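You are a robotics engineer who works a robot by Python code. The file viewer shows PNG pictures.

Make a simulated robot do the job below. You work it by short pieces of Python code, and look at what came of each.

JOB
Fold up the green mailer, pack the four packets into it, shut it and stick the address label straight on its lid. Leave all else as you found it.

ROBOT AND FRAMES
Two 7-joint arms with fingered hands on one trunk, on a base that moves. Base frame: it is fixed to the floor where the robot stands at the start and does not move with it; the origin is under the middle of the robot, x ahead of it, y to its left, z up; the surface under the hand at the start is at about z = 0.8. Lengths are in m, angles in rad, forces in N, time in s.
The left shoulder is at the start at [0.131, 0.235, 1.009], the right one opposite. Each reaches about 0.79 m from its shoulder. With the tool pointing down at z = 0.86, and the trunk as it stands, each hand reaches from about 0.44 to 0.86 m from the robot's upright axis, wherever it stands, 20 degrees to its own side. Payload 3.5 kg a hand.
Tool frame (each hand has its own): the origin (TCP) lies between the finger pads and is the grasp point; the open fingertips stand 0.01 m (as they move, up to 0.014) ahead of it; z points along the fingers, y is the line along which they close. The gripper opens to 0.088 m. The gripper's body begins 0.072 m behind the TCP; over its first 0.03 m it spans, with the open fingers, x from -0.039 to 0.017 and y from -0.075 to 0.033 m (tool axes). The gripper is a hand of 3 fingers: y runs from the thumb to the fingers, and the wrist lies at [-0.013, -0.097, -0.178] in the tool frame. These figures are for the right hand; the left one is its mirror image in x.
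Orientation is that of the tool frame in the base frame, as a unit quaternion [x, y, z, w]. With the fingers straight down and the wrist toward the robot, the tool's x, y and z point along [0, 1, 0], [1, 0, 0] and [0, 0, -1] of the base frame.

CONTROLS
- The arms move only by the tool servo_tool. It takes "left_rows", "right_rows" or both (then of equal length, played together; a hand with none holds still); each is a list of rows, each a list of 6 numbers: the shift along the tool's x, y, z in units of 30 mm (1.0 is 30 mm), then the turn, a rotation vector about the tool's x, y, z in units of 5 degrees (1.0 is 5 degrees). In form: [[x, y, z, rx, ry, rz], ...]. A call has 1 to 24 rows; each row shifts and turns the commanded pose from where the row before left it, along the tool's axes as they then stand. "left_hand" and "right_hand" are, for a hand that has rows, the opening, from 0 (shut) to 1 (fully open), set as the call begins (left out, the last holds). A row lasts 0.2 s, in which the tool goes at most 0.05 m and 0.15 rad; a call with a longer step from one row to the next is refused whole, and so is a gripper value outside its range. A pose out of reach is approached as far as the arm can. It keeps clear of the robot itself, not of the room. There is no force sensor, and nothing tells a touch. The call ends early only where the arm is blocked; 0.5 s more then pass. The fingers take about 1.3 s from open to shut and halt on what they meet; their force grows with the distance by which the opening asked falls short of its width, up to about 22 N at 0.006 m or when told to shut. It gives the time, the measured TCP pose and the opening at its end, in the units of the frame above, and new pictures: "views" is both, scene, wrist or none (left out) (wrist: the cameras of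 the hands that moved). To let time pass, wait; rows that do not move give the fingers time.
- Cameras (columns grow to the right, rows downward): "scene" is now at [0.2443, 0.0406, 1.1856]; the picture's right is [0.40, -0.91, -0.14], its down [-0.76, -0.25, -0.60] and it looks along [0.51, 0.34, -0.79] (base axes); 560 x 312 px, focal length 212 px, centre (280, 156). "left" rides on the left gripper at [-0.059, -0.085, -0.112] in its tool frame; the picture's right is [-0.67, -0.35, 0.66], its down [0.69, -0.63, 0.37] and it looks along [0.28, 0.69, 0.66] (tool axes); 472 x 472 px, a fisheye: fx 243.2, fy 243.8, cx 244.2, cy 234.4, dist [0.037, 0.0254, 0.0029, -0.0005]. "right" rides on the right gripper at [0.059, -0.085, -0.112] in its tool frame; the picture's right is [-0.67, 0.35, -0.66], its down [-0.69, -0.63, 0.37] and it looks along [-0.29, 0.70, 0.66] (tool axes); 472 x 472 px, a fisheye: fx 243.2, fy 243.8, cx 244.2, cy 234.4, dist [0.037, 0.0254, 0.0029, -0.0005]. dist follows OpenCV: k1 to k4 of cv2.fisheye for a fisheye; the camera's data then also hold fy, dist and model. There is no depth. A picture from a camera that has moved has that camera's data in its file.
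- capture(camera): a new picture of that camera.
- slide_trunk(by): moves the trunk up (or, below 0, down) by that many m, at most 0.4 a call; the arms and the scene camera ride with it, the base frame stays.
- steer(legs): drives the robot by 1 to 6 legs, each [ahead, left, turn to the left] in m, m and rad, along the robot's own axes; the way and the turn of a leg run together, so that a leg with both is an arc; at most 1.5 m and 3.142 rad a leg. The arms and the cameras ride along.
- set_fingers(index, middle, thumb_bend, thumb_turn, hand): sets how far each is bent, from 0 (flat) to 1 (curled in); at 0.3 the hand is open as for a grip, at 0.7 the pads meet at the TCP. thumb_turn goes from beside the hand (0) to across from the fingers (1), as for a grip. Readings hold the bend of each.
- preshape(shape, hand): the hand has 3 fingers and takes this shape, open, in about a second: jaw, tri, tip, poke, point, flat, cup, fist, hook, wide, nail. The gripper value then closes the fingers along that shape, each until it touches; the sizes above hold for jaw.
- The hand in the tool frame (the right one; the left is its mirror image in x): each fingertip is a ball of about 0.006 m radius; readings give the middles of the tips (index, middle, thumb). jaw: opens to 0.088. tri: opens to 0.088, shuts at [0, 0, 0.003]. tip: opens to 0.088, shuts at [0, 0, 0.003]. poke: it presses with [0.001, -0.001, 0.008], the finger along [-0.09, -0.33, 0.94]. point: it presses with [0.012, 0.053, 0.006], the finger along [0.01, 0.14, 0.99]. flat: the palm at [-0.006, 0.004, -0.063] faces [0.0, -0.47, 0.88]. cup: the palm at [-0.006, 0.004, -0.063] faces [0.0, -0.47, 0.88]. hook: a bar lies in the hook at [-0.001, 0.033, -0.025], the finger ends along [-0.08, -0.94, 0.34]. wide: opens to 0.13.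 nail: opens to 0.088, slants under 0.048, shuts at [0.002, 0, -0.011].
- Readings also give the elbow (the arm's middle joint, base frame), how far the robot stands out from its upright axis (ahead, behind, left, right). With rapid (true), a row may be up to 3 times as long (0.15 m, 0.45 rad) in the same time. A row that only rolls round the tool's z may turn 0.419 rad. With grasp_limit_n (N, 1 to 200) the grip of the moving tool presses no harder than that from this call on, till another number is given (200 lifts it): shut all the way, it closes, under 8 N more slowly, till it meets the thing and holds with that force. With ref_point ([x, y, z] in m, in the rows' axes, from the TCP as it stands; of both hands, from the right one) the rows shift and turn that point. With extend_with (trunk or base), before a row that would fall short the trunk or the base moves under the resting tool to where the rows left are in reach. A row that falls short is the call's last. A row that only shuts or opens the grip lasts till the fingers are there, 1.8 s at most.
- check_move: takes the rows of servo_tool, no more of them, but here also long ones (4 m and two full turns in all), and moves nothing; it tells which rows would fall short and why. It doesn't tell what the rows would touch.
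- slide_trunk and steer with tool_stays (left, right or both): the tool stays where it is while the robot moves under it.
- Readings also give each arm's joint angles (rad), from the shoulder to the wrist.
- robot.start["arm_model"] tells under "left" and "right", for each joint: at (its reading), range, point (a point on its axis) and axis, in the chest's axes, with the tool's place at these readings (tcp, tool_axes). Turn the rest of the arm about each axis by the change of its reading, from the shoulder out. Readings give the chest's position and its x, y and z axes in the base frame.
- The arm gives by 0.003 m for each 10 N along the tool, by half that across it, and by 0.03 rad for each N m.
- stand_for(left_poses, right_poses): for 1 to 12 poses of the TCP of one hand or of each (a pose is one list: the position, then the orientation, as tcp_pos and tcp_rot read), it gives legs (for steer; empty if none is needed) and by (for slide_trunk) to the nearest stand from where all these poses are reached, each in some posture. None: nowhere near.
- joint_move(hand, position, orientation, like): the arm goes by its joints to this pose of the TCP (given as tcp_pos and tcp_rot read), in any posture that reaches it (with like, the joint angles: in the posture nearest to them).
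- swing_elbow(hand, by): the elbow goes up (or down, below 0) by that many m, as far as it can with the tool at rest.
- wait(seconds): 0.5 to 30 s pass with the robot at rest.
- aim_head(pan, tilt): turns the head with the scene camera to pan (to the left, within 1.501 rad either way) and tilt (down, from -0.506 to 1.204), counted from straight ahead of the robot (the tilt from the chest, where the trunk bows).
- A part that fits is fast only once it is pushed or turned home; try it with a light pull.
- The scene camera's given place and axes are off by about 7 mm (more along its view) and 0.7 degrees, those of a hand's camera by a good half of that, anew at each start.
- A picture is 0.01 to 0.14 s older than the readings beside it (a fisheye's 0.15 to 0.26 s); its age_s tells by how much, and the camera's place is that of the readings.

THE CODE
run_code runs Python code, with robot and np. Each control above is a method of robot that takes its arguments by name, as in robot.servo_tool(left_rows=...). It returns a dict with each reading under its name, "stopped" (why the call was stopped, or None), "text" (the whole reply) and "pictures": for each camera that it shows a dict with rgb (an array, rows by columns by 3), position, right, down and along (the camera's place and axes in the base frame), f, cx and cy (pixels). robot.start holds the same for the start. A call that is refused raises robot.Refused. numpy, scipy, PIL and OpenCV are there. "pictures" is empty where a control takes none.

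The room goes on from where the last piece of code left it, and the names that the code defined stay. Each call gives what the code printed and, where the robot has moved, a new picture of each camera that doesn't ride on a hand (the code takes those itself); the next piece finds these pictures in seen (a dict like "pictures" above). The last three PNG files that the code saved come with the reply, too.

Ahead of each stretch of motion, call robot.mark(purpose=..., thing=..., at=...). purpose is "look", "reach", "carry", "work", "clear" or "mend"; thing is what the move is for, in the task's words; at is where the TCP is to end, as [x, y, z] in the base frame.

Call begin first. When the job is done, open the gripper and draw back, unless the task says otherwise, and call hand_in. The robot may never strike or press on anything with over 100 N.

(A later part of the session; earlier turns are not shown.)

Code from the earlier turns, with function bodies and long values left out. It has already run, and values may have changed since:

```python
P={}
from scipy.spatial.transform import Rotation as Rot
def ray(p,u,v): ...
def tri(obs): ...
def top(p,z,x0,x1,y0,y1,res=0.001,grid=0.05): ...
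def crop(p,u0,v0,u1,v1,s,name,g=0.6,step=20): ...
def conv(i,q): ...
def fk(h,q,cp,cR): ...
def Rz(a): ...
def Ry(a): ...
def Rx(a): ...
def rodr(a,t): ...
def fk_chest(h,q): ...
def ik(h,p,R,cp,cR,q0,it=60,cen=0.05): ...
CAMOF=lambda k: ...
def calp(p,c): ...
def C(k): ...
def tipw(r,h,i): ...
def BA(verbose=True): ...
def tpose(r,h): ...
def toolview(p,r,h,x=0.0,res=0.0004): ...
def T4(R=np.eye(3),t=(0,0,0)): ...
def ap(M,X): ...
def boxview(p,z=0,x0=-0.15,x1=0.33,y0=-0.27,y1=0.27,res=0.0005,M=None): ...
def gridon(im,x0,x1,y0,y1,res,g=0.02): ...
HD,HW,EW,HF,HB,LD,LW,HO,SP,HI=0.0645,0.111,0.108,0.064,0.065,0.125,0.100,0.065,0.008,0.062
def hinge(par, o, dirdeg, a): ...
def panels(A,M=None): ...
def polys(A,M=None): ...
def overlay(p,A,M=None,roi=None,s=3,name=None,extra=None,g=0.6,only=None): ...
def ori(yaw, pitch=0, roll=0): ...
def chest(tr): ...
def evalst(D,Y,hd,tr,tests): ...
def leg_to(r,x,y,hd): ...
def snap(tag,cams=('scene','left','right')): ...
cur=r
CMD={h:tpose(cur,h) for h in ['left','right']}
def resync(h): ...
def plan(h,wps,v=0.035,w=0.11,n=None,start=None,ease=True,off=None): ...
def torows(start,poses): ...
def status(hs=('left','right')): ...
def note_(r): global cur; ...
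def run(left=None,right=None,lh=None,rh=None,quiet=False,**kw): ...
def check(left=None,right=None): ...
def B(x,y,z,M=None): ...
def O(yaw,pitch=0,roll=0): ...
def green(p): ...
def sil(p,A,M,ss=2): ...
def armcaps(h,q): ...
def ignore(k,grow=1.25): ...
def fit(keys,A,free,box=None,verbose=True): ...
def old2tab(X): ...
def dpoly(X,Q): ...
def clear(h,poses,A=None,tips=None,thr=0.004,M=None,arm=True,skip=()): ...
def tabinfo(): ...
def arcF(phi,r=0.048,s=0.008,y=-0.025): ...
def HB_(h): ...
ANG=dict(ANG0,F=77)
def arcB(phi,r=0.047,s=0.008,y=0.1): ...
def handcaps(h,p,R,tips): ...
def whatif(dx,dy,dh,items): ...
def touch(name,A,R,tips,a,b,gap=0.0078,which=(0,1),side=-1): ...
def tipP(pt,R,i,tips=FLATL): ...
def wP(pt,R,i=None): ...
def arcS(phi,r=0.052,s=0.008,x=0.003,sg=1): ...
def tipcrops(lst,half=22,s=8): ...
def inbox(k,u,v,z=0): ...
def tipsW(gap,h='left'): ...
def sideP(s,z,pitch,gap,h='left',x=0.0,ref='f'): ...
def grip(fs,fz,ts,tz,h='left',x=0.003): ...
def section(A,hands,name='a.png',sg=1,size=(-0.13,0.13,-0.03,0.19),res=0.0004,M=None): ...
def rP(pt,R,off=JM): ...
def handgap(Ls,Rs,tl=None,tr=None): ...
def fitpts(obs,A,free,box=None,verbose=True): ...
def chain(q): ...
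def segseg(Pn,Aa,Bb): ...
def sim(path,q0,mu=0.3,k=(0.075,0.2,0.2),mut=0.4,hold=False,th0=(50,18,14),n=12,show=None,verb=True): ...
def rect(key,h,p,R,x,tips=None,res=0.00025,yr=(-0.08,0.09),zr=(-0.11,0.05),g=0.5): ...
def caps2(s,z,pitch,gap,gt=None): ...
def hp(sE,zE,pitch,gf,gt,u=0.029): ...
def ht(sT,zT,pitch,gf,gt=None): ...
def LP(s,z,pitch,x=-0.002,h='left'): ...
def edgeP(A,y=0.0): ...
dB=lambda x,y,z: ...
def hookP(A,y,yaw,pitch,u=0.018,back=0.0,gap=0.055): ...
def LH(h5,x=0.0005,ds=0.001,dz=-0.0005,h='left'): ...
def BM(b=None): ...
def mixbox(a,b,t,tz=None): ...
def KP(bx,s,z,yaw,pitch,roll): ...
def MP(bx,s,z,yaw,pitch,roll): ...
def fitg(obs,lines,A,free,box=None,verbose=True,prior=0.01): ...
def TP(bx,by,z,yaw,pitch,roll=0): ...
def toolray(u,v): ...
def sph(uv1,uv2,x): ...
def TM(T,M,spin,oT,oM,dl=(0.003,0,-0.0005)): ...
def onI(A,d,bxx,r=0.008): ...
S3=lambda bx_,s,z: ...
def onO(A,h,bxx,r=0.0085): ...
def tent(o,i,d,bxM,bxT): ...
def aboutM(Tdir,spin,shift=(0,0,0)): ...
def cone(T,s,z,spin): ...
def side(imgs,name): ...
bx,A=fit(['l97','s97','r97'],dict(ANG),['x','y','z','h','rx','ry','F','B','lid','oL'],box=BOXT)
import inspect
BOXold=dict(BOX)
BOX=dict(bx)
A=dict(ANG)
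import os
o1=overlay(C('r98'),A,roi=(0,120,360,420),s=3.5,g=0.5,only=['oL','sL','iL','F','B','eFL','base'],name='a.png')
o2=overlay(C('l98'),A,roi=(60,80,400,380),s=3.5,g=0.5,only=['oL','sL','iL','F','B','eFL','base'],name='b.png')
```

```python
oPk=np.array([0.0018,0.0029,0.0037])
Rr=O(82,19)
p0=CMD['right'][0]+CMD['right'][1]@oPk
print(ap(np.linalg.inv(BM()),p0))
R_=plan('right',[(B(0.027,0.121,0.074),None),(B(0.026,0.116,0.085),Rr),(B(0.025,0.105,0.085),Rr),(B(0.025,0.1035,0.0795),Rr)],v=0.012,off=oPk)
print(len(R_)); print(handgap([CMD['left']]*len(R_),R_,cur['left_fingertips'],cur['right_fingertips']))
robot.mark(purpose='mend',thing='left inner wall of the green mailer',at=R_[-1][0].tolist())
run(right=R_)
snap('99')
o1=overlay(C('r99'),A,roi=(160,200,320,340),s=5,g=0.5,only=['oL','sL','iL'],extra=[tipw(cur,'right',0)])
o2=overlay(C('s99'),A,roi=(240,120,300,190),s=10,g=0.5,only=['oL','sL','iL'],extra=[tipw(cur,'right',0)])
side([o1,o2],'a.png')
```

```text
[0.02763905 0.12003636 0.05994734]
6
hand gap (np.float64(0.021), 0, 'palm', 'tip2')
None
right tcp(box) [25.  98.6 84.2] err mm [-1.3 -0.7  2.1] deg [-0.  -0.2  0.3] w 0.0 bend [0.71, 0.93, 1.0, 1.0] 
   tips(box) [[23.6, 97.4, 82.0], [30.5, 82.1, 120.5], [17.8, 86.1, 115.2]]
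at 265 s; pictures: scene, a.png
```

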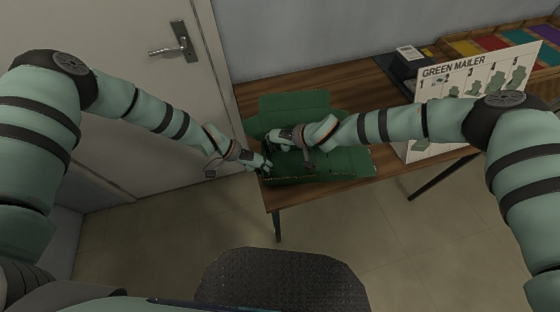

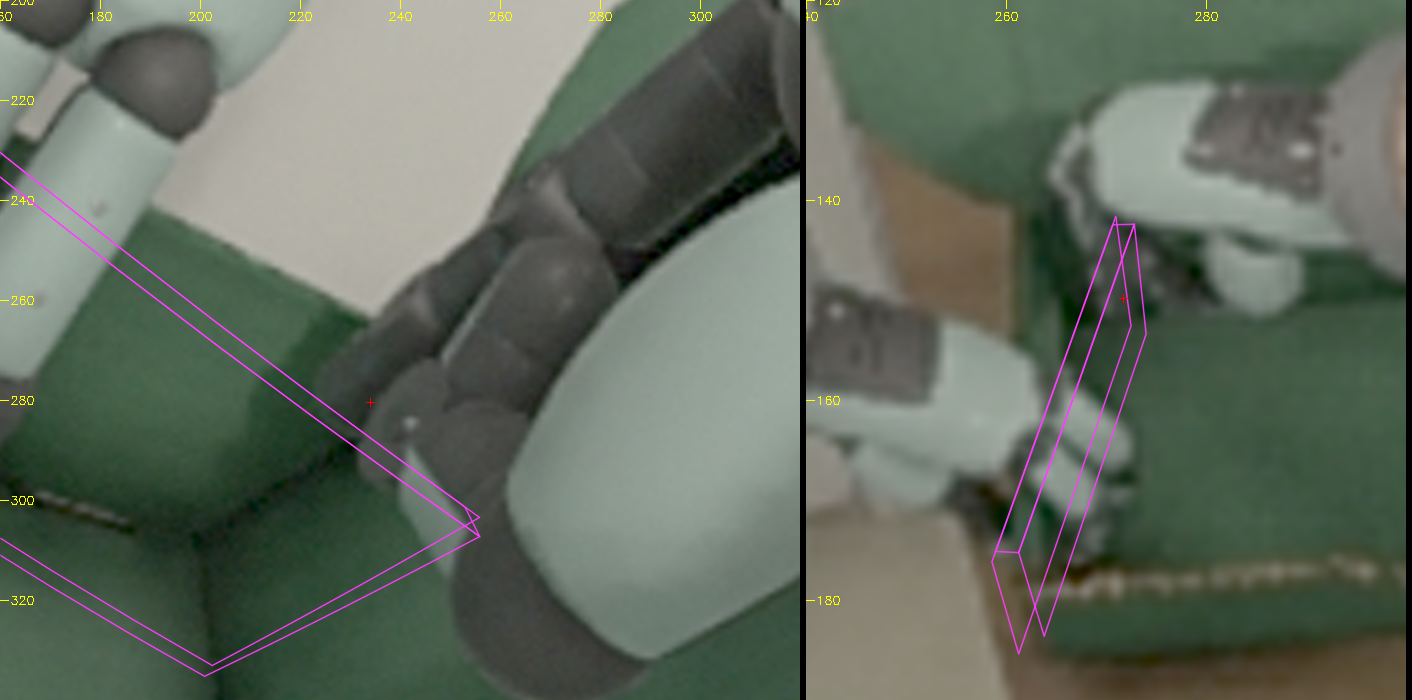

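```python
print(cur['right_fingertips'])
b0=dict(BOXold)
b,A2=fit(['s99','r99','l99'],A,['x','y','h','F','B','lid'],box=b0)
BOX=b; A=A2; status(); tabinfo()
o1=overlay(C('r99'),A,roi=(0,120,360,420),s=3.5,g=0.5,only=['oL','sL','iL','F','B','eFL','base'],name='a.png')
o2=overlay(C('l99'),A,roi=(60,80,400,380),s=3.5,g=0.5,only=['oL','sL','iL','F','B','eFL','base'],name='b.png')
overlay(C('s99'),A,roi=(190,70,400,230),s=6,name='c.png')
```

```text
[[0.0012, -0.002, 0.0016], [-0.0078, -0.003, -0.0394], [0.0053, -0.0025, -0.0337]]
{'x': 0.3094, 'y': 0.427, 'h': 0.9, 'F': 82.9, 'B': 93.3, 'lid': -8.1} sens [6.91 4.   9.25 3.52 6.23 4.67]
left tcp(box) [-28.5 121.1  18.8] err mm [-2.1  1.1 -1.7] deg [0.2 0.1 0. ] w 0.0064 bend [0.58, 0.6, 0.32, 1.0] 
   tips(box) [[-36.5, 102.7, 19.3], [-22.1, 101.8, 20.6], [-29.7, 119.2, 16.7]]
right tcp(box) [18.  80.2 83.7] err mm [-1.5 -0.2  2.1] deg [-0.1 -0.1  0.3] w 0.0 bend [0.71, 0.93, 1.0, 1.0] 
   tips(box) [[16.3, 79.5, 81.5], [17.4, 62.7, 120.0], [6.9, 70.9, 114.7]]
FL [ 77. -17.]; FR [  34. -235.]; ftopL [14. -8.]; ftopR [ -27. -220.]; lidL0 [266. -65.]; lidL1 [384. -88.]; wing [355. -25.]; rflap [  13. -367.]; rout [  22. -299.]; c [ 119. -138.];
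at 265 s; pictures: a.png, b.png, c.png
```

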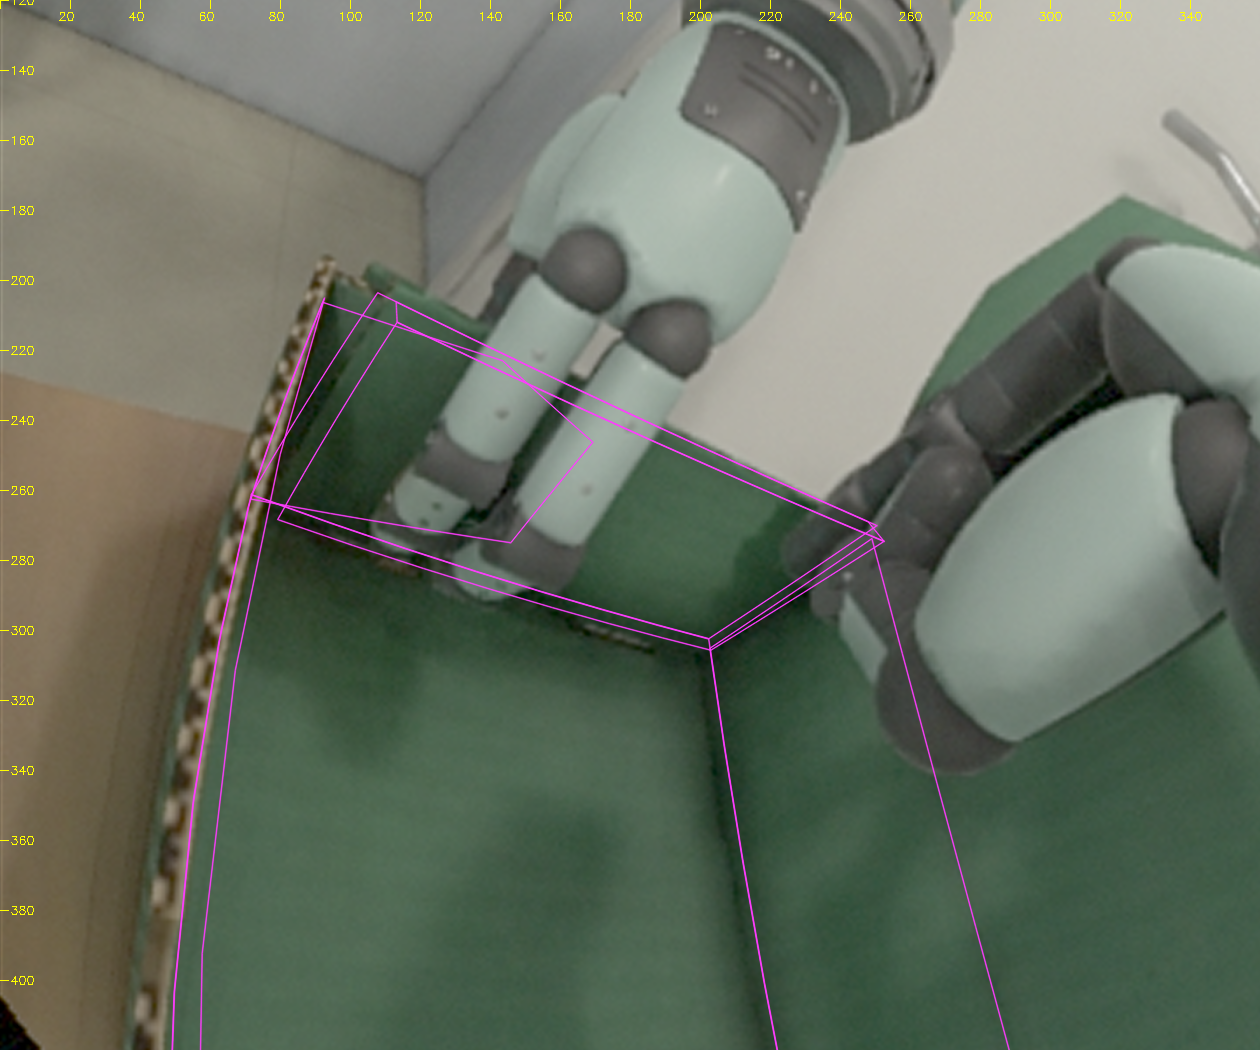

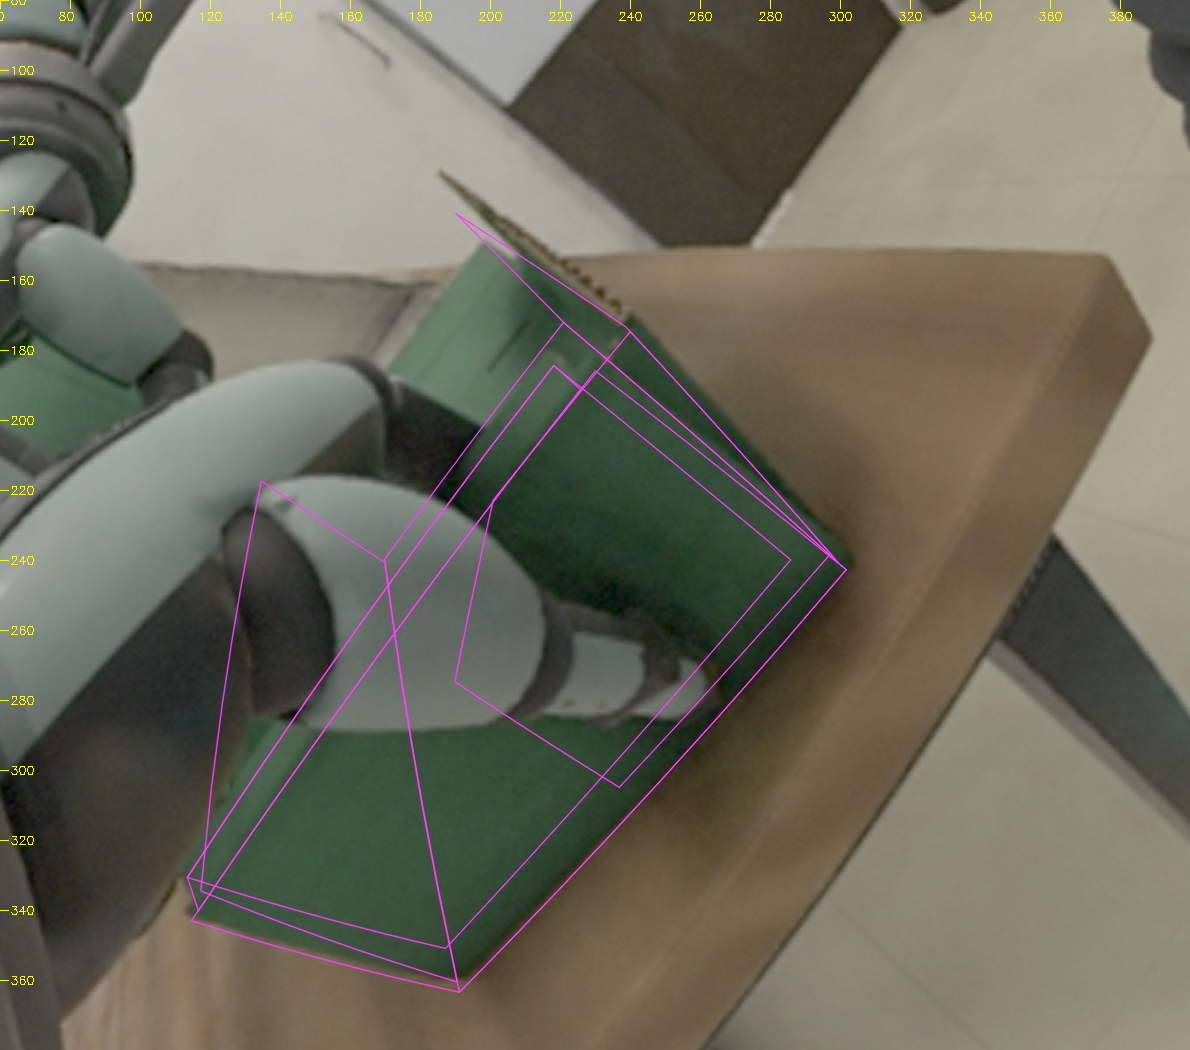

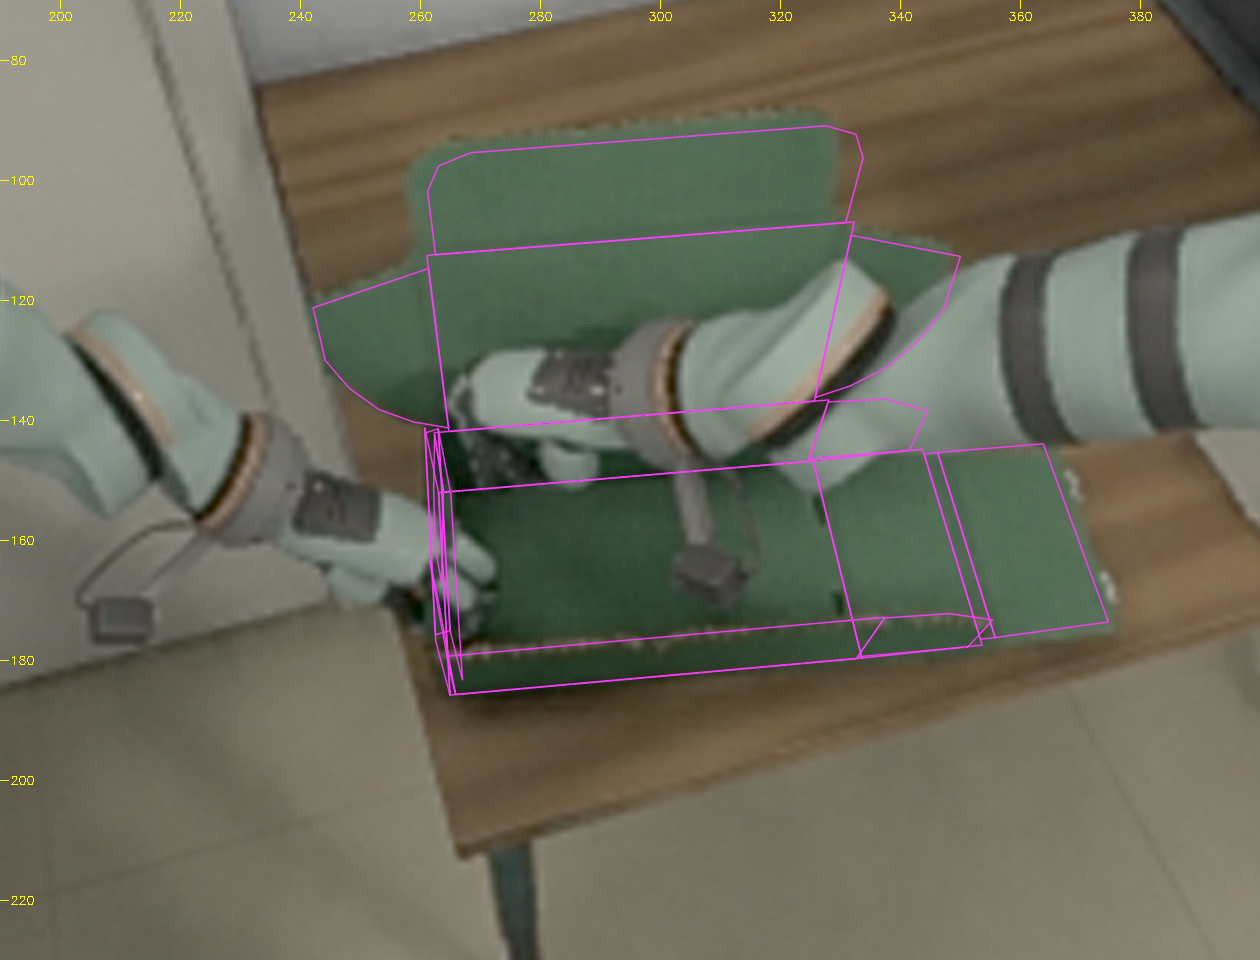

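```python
b,A2=fit(['s99','r99','l99'],A,['x','y','z','h','rx','ry','F','B','lid','oL'],box=BOX)
b,A2=fit(['s99','r99','l99'],A2,['x','y','z','h','rx','ry','F','B','lid','oL'],box=b)
M=BM(b)
o1=overlay(C('r99'),A2,M=M,roi=(0,120,360,420),s=3.5,g=0.5,only=['oL','sL','iL','F','B','eFL','base'],name='a.png')
overlay(C('s99'),A2,M=M,roi=(190,70,400,230),s=6,name='c.png')
for n,pt in dict(FL=(-HD,HW,0),FR=(-HD,-HW,0),BL=(HD,HW,0),BR=(HD,-HW,0)).items(): print(n,ap(M,pt).round(4))
Mi=np.linalg.inv(M)
for h in['left','right']: print([(ap(Mi,tipw(cur,h,i))*1000).round(1).tolist() for i in range(3)])
```

```text
{'x': 0.3078, 'y': 0.4267, 'z': 0.8086, 'h': -0.7, 'rx': -2.2, 'ry': 0.9, 'F': 81.4, 'B': 96.5, 'lid': -12.9, 'oL': 91.6} sens [7.06 3.69 3.07 9.92 7.63 8.3  3.63 6.76 5.14 1.97]
{'x': 0.3077, 'y': 0.4269, 'z': 0.8084, 'h': -0.7, 'rx': -2.2, 'ry': 1.0, 'F': 81.2, 'B': 96.4, 'lid': -12.5, 'oL': 91.7} sens [7.31 3.76 3.11 9.97 7.68 8.32 3.61 6.77 5.11 1.98]
FL [0.2446 0.5386 0.8054]
FR [0.2419 0.3168 0.8139]
BL [0.3736 0.537  0.803 ]
BR [0.3709 0.3151 0.8115]
[[-38.0, 101.1, 16.5], [-23.6, 100.6, 18.1], [-31.6, 118.0, 14.8]]
[[14.3, 77.1, 78.9], [15.2, 58.9, 116.7], [4.6, 67.0, 111.6]]
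at 265 s; pictures: a.png, c.png
```

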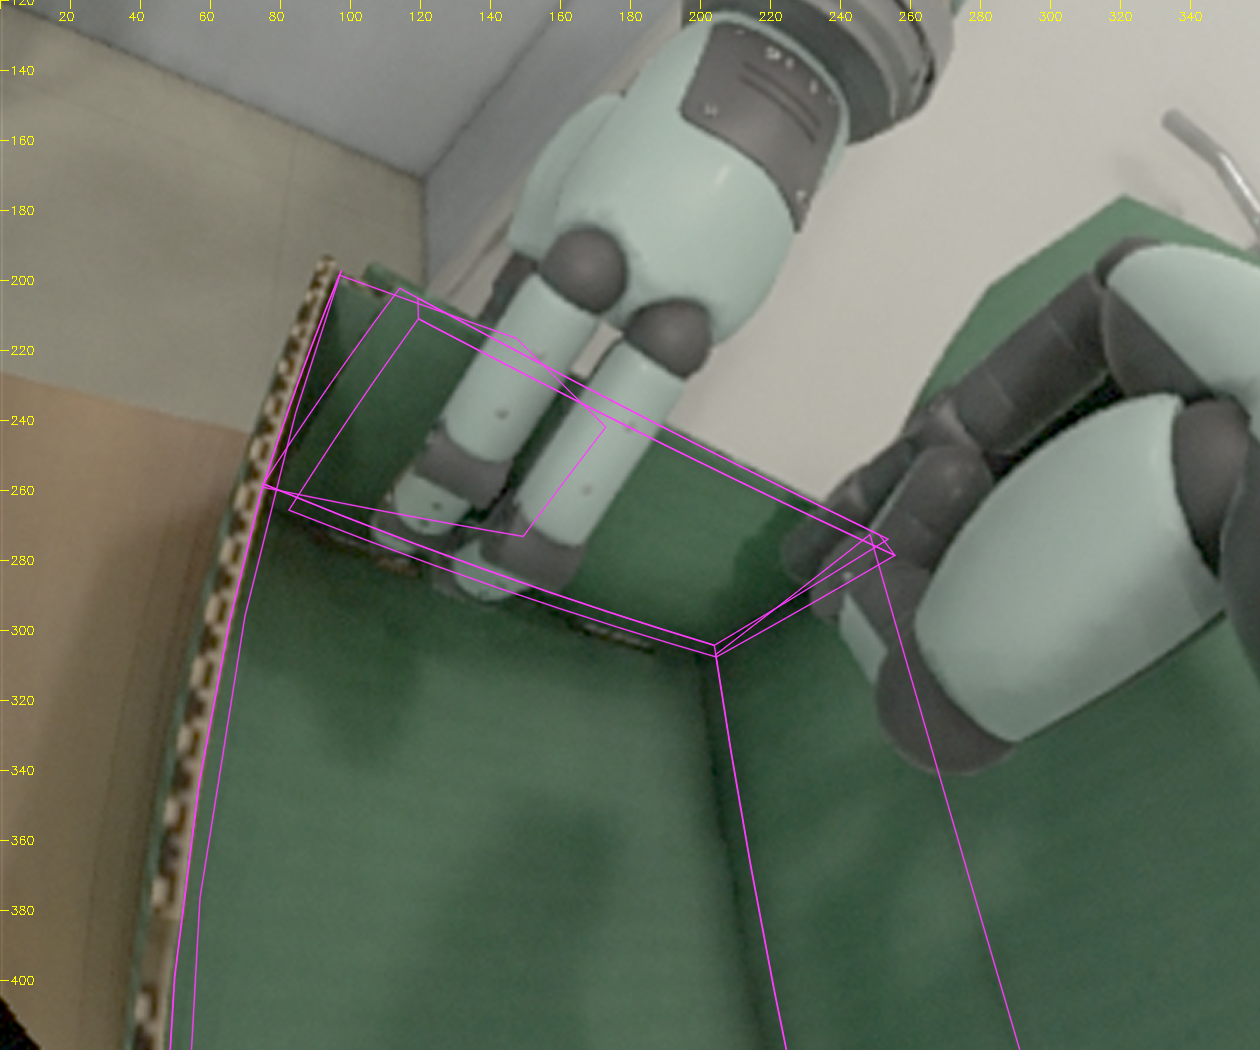

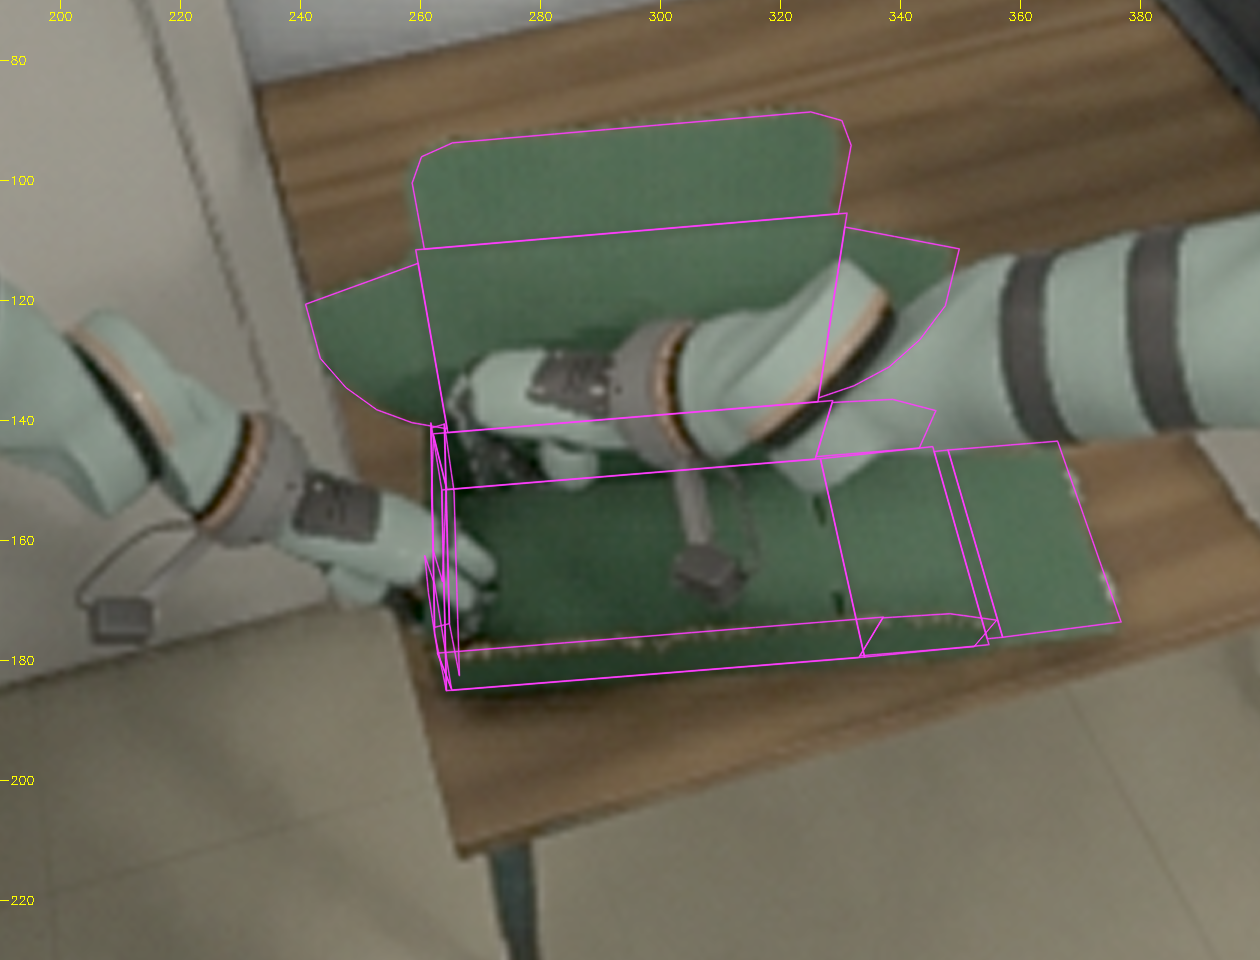

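```python
snap('100')
b,A2=fit(['s100','r100','l100'],A2,['x','y','z','h','rx','ry','F','B','lid','oL'],box=b)
M=BM(b)
overlay(C('r100'),A2,M=M,roi=(40,160,300,340),s=5,g=0.5,only=['oL','sL','iL','F','B','eFL','base'],name='a.png')
crop(C('r100'),40,160,300,340,5,'b.png',g=0.45)
crop(C('l100'),100,110,320,380,4.5,'c.png',g=0.45)
print(cur['t'])
```

```text
{'x': 0.3076, 'y': 0.4269, 'z': 0.8087, 'h': -0.8, 'rx': -2.2, 'ry': 1.0, 'F': 81.2, 'B': 96.7, 'lid': -13.0, 'oL': 92.0} sens [7.22 3.64 3.03 9.79 7.73 8.25 3.53 6.79 5.21 1.89]
265.4
at 265 s; pictures: a.png, b.png, c.png
```

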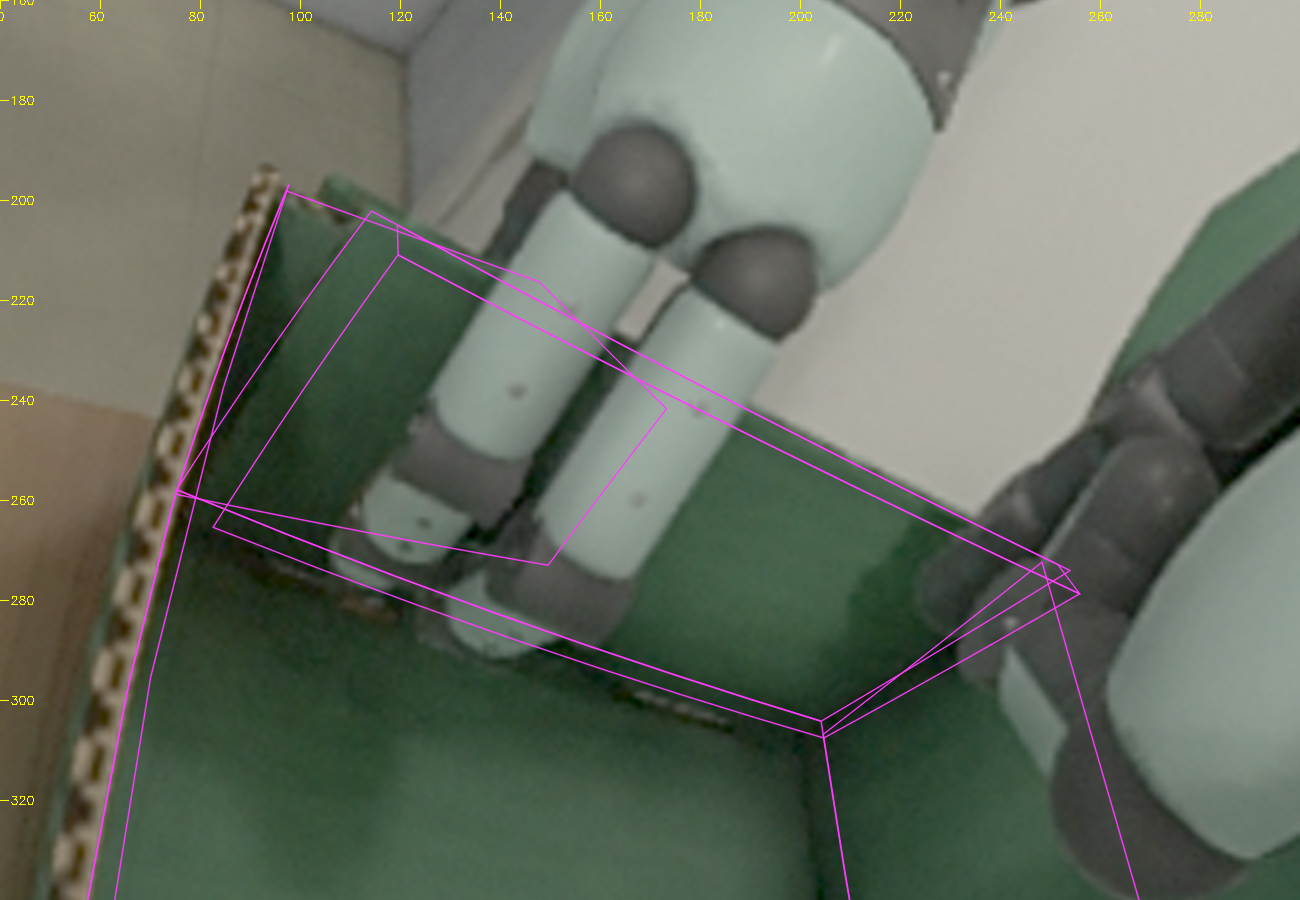

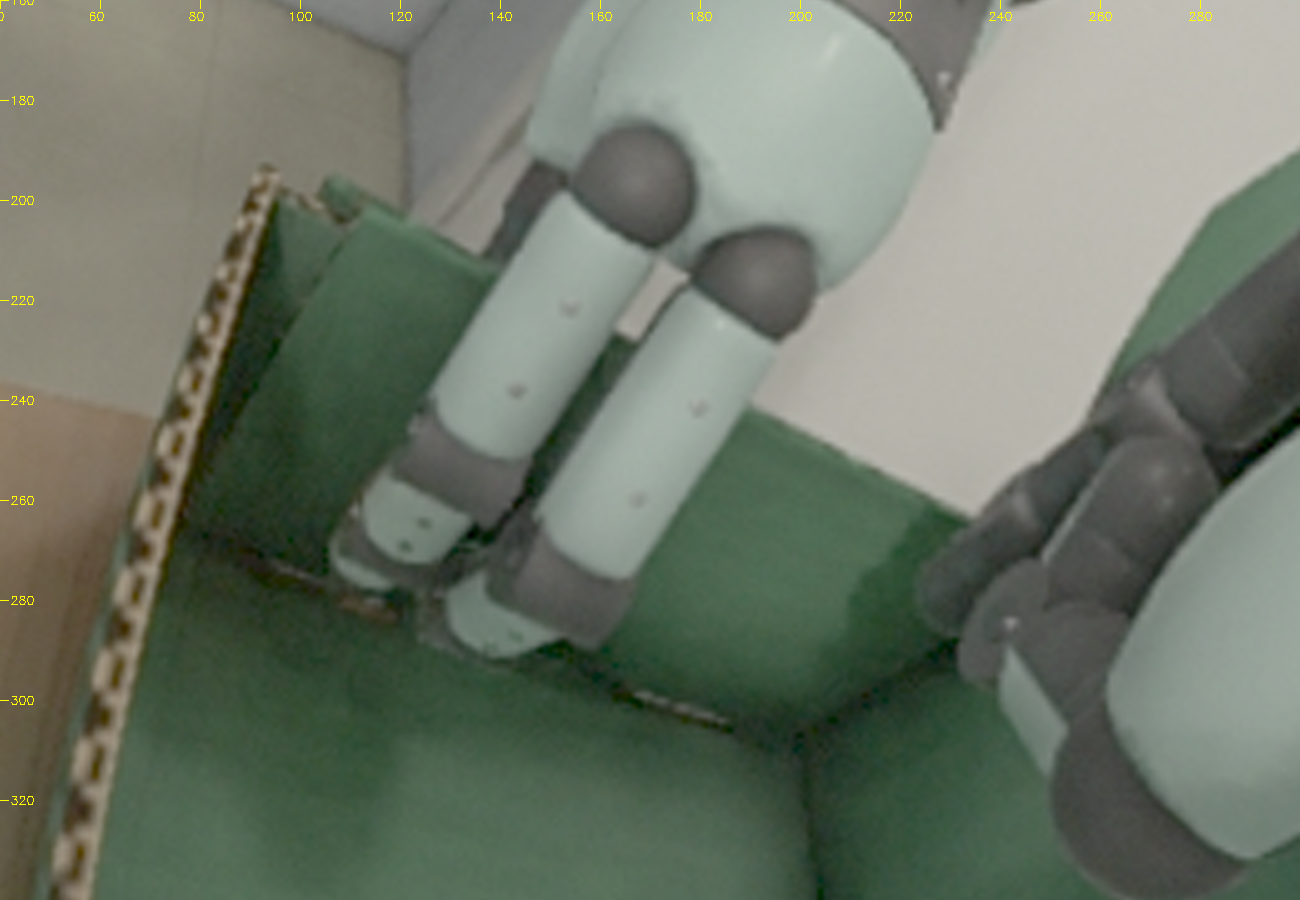

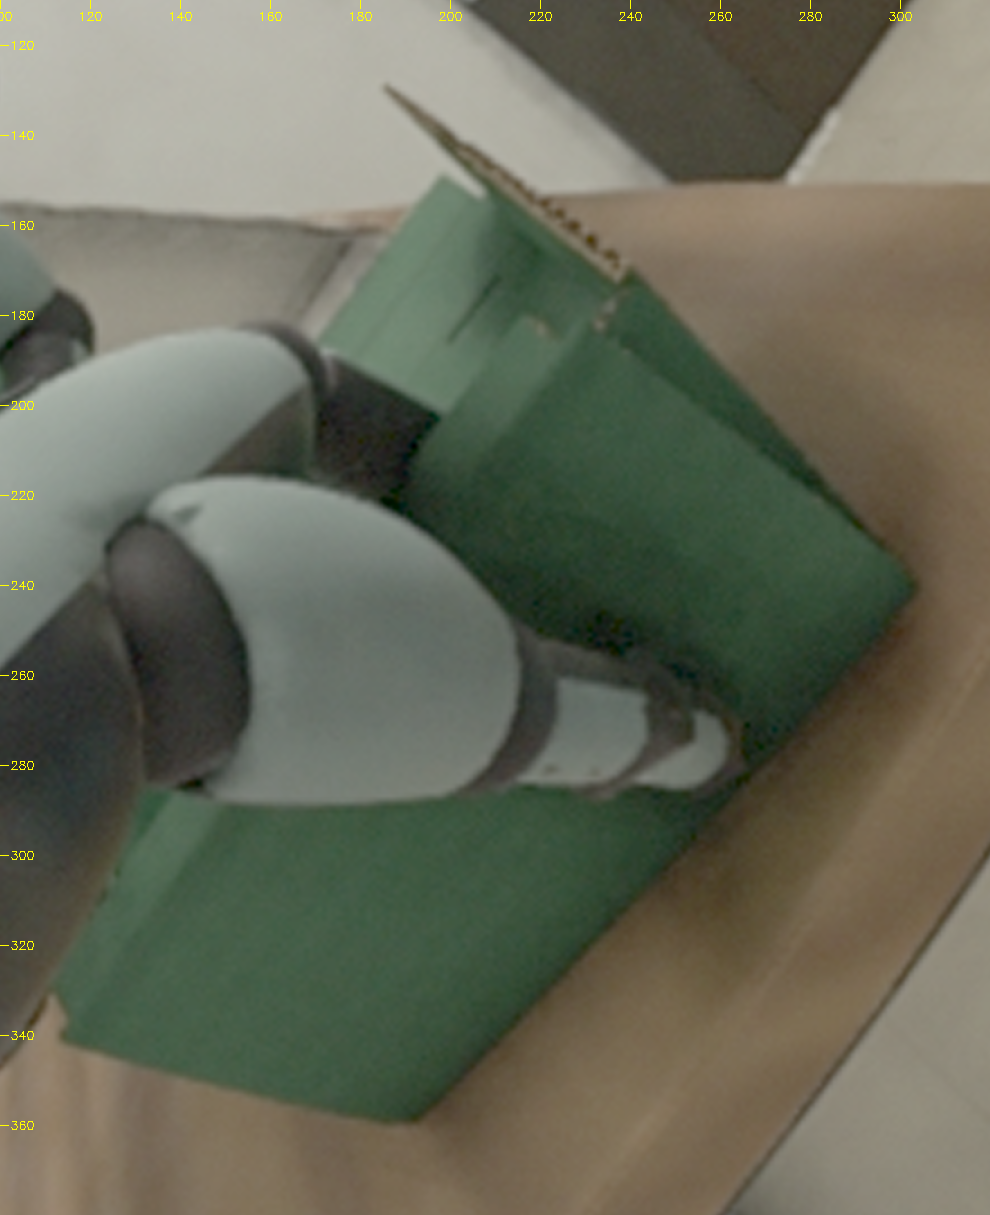

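```python
BOX=dict(b); BOX.update(z=0.802,rx=0,ry=0); A=dict(A2); A.update(F=82,B=93,lid=-9,oL=90)
oPk=np.array([0.0012,-0.002,0.0016])
Rr=O(70,19)
pl,Rl=CMD['left']
R_=plan('right',[(B(0.022,0.096,0.084),Rr),(B(0.023,0.1035,0.080),Rr),(B(0.023,0.1035,0.0735),Rr)],v=0.007,off=oPk)
L_=plan('left',[(pl+np.array([0,0,-0.003]),Rl)],n=len(R_))
print(len(R_)); print(handgap(L_,R_,cur['left_fingertips'],cur['right_fingertips']))
robot.mark(purpose='work',thing='left inner wall of the green mailer',at=R_[-1][0].tolist())
run(left=L_,right=R_)
snap('101'); print(cur['right_fingertips'])
o1=overlay(C('r101'),A,roi=(160,200,320,340),s=5,g=0.5,only=['oL','sL','iL'],extra=[tipw(cur,'right',0)])
o2=overlay(C('s101'),A,roi=(240,120,300,190),s=10,g=0.5,only=['oL','sL','iL'],extra=[tipw(cur,'right',0)])
side([o1,o2],'a.png')
side([crop(C('l101'),90,230,210,380,5,None,g=0.45),crop(C('r101'),60,160,260,340,4,None,g=0.45)],'b.png')
```

```text
7
hand gap (np.float64(0.024), 6, 'palm', 'tip2')
None
left tcp(box) [-30.4 119.6  18.3] err mm [-2.3  0.3  0.3] deg [0.1 0.2 0.1] w 0.0072 bend [0.59, 0.6, 0.19, 1.0] 
   tips(box) [[-37.8, 100.9, 18.8], [-24.0, 100.8, 21.1], [-31.4, 117.2, 17.1]]
right tcp(box) [ 22.  102.9  76.8] err mm [-2.6 -1.5  1.1] deg [-0.1 -0.1  0.1] w 0.0 bend [0.71, 0.93, 1.0, 1.0] 
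   tips(box) [[20.4, 102.0, 74.6], [23.9, 85.5, 113.1], [12.3, 92.2, 107.8]]
[[0.0012, -0.002, 0.0016], [-0.0078, -0.003, -0.0394], [0.0053, -0.0025, -0.0337]]
at 267 s; pictures: scene, a.png, b.png
```

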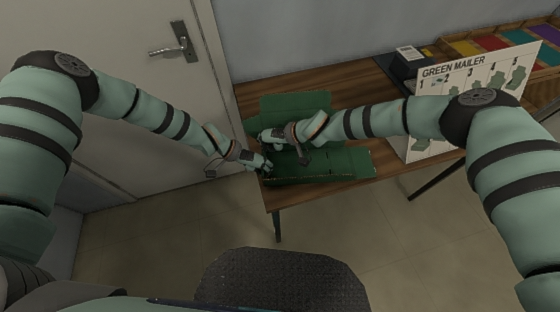

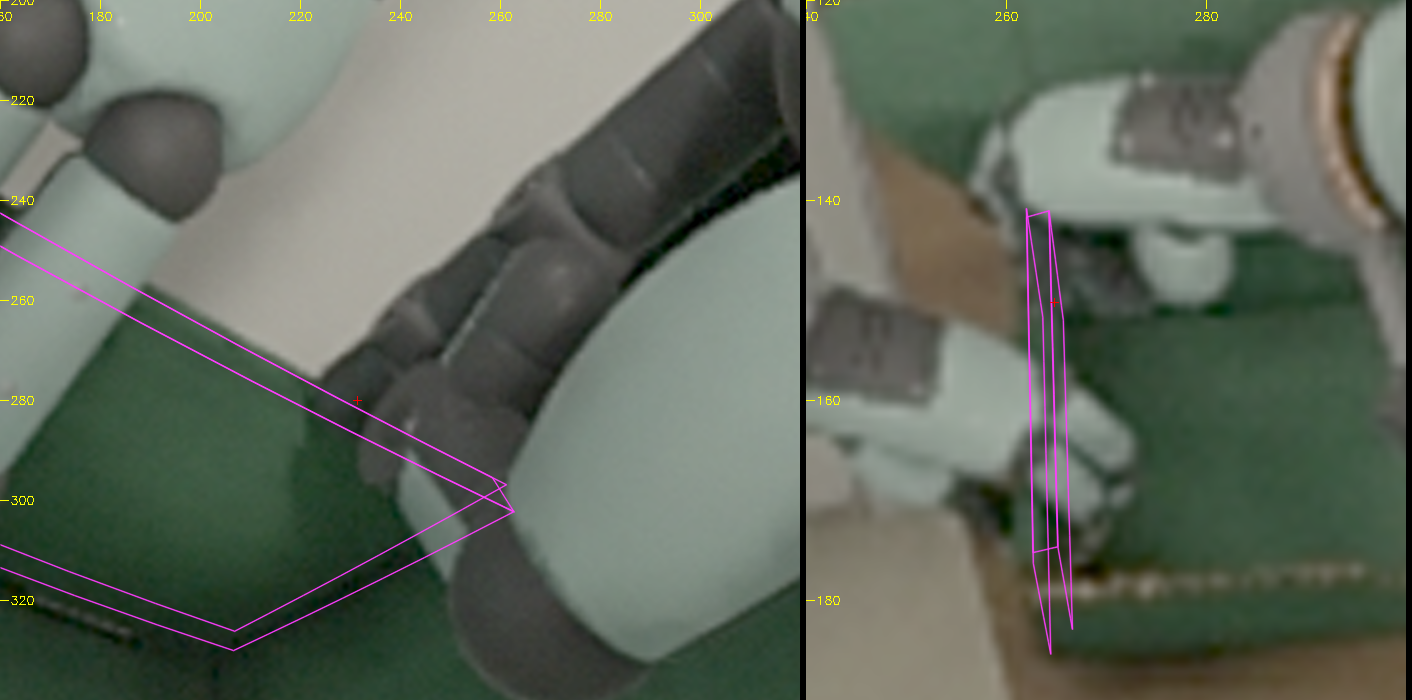

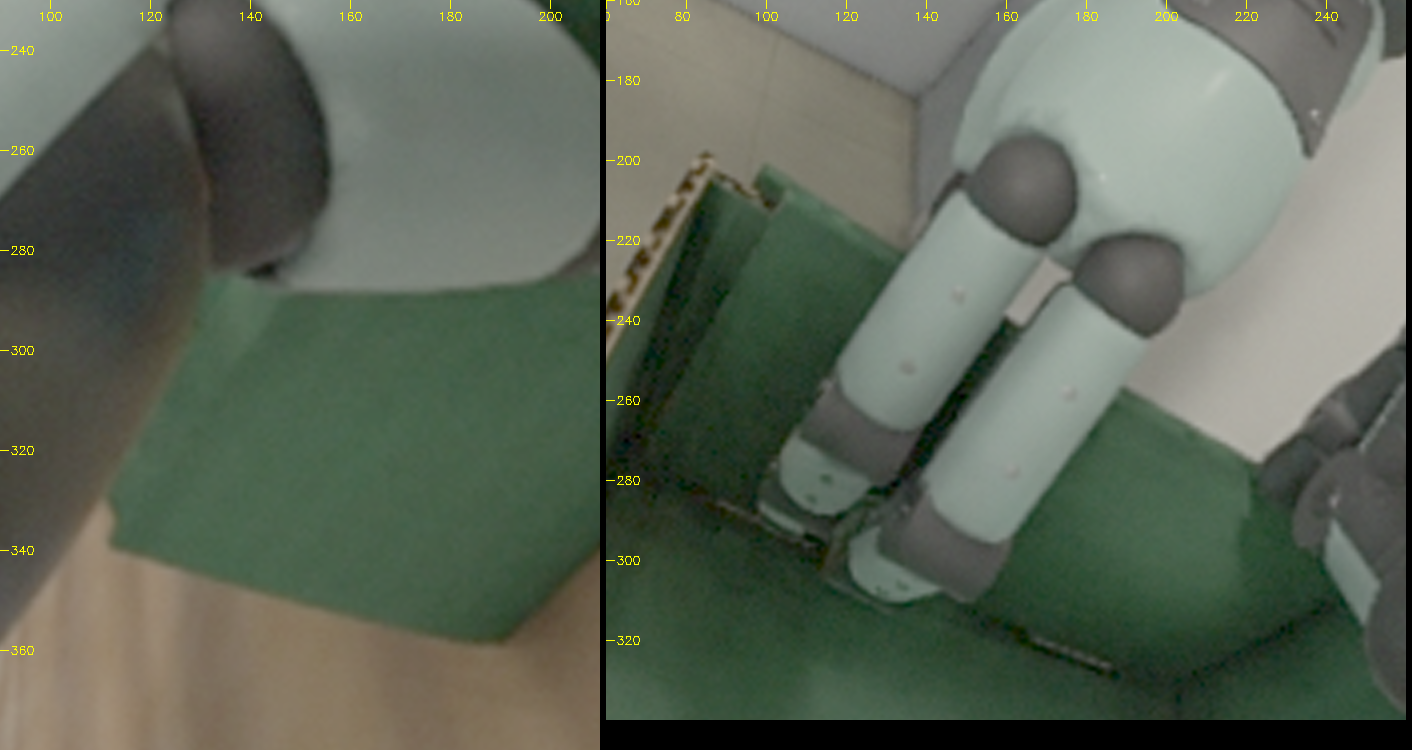

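```python
side([crop(C('l101'),200,160,260,220,12,None,g=0.45,step=10),crop(C('r101'),70,185,130,245,12,None,g=0.45,step=10)],'a.png')
side([crop(C('l101'),95,290,155,350,12,None,g=0.45,step=10),crop(C('r101'),195,250,255,310,12,None,g=0.35,step=10)],'b.png')
```

```text
at 267 s; pictures: a.png, b.png
```

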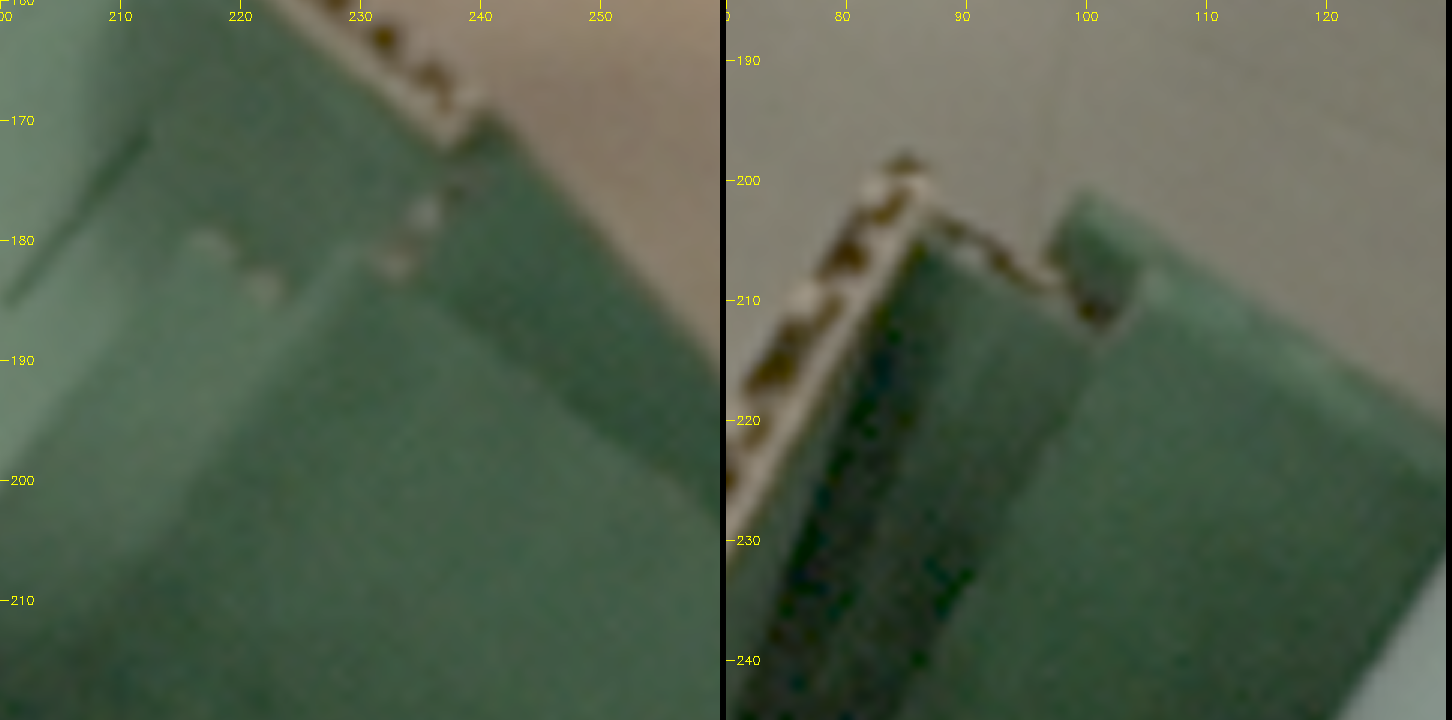

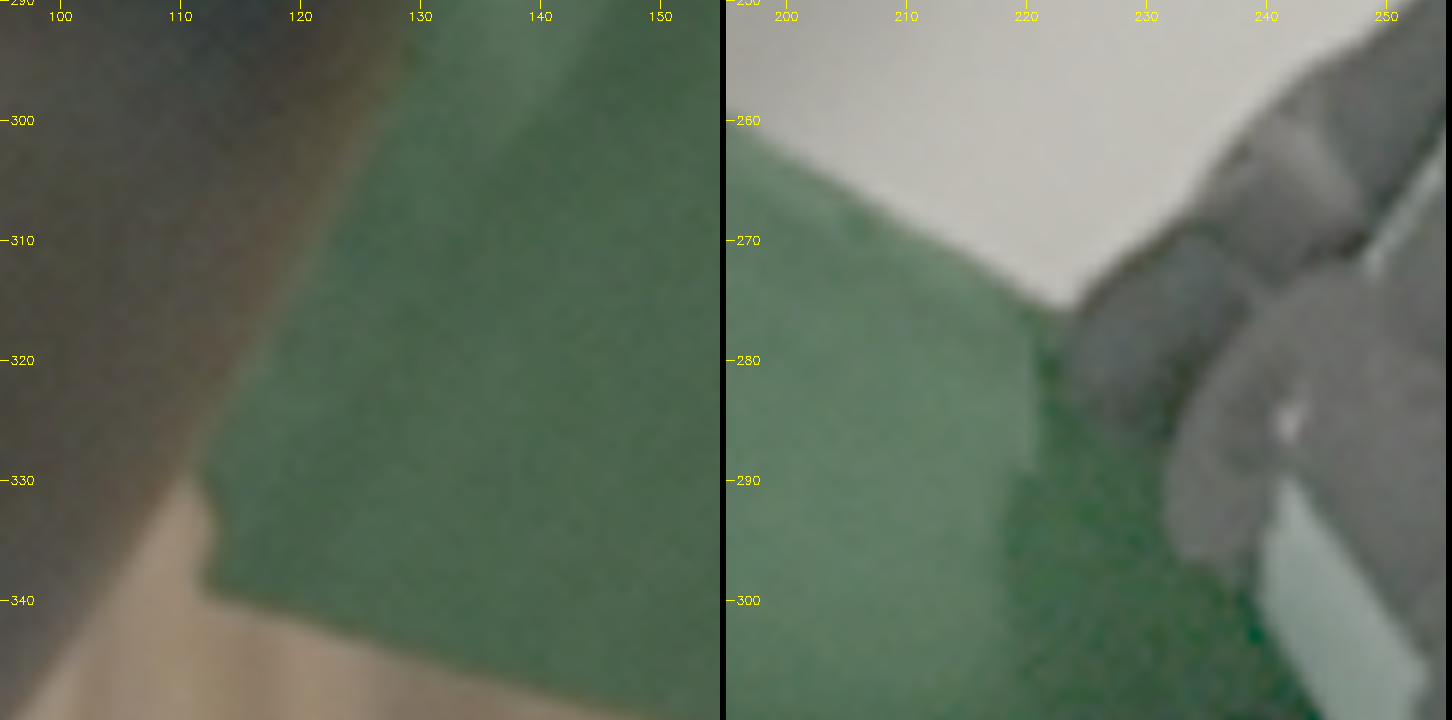

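```python
Mi=np.linalg.inv(BM())
for n,l,r in [('outer corner',(230,180.5),(99.7,201)),('inner corner',(216,179.5),(105,207.5)),('F top corner',(239,168),(85.5,198.5))]:
    X,e=tri([(C('l101'),*l),(C('r101'),*r)]); print(n,(ap(Mi,X)*1000).round(1),e)
def onplane(p,u,v,ax,val,M=None):
    M=BM() if M is None else M; Mi=np.linalg.inv(M); o=ap(Mi,p['position']); d=Mi[:3,:3]@ray(p,u,v); return (o+d*(val-o[ax])/d[ax])
pl_,pr_=C('l101'),C('r101')
print('cams',ap(Mi,pl_['position']).round(3),ap(Mi,pr_['position']).round(3))
print('l back outer corner',onplane(pl_,111.5,339.5,0,0.0645)*1000,'l front outer',onplane(pl_,230,180.5,0,-0.0645)*1000,'l inner',onplane(pl_,216,179.5,0,-0.061)*1000)
print('l spine inner back',onplane(pl_,111,329,0,0.061)*1000)
print('r silhouette',onplane(pr_,220,275,1,0.111)*1000,onplane(pr_,190,258.5,1,0.111)*1000,onplane(pr_,120,214,1,0.111)*1000)
print('r inner edge',onplane(pr_,215,275.5,1,0.103)*1000,onplane(pr_,120,218.5,1,0.103)*1000)
print('r tip',onplane(pr_,229.5,280.5,1,0.102)*1000)
```

```text
outer corner [-68.3 114.7  65.2] [array([ 0.4, -0.5]), array([0.5, 0.2])]
inner corner [-64.3 108.4  69.1] [array([ 0.9, -0.8]), array([1.1, 0.4])]
F top corner [-75.7 111.3  64.5] [array([ 0.1, -0.1]), array([ 0.1, -0. ])]
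cams [-0.073  0.228  0.109] [-0.074  0.012  0.157]
l back outer corner [ 64.5        112.12194015  64.19667694] l front outer [-64.5         39.58562138  36.46565705] l inner [-61.          74.70930398  58.06385656]
l spine inner back [ 61.         106.14144992  66.65511976]
r silhouette [ 19.62384217 111.          65.51984248] [ -6.06741891 111.          65.69286988] [-56.16231286 111.          68.18579312]
r inner edge [  9.97927846 103.          70.59535316] [-56.27278478 103.          72.87316833]
r tip [ 19.66017491 102.          73.51548566]
at 267 s; pictures: none, as the robot has not moved
```

```python
R_=plan('right',[(B(0.023,0.1055,0.0725),Rr),(B(0.023,0.1055,0.0645),Rr)],v=0.003,off=oPk)
pl,Rl=CMD['left']
L_=plan('left',[(pl+np.array([0,0,-0.002]),Rl)],n=len(R_))
robot.mark(purpose='work',thing='left inner wall of the green mailer',at=R_[-1][0].tolist())
run(left=L_,right=R_)
snap('102'); print(cur['right_fingertips'])
side([crop(C('r102'),70,185,270,345,5,None,g=0.45),crop(C('l102'),200,160,260,220,8,None,g=0.45,step=10)],'a.png')
```

```text
left tcp(box) [-32.1 120.1  17.8] err mm [-4.   0.9  1.8] deg [ 0.1 -0.1  0.2] w 0.0078 bend [0.59, 0.61, 0.7, 1.0] 
   tips(box) [[-39.5, 101.5, 18.3], [-25.7, 101.4, 20.6], [-32.1, 117.8, 16.4]]
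right tcp(box) [ 21.4 105.2  75.2] err mm [-3.2 -1.2  8.5] deg [ 0.3 -0.2  0.2] w 0.0 bend [0.7, 0.93, 1.0, 1.0] 
   tips(box) [[19.6, 106.5, 72.5], [23.3, 87.6, 111.4], [11.8, 94.3, 106.2]]
[[0.0022, -0.0003, 0.0028], [-0.0078, -0.003, -0.0394], [0.0053, -0.0025, -0.0337]]
at 269 s; pictures: scene, a.png
```

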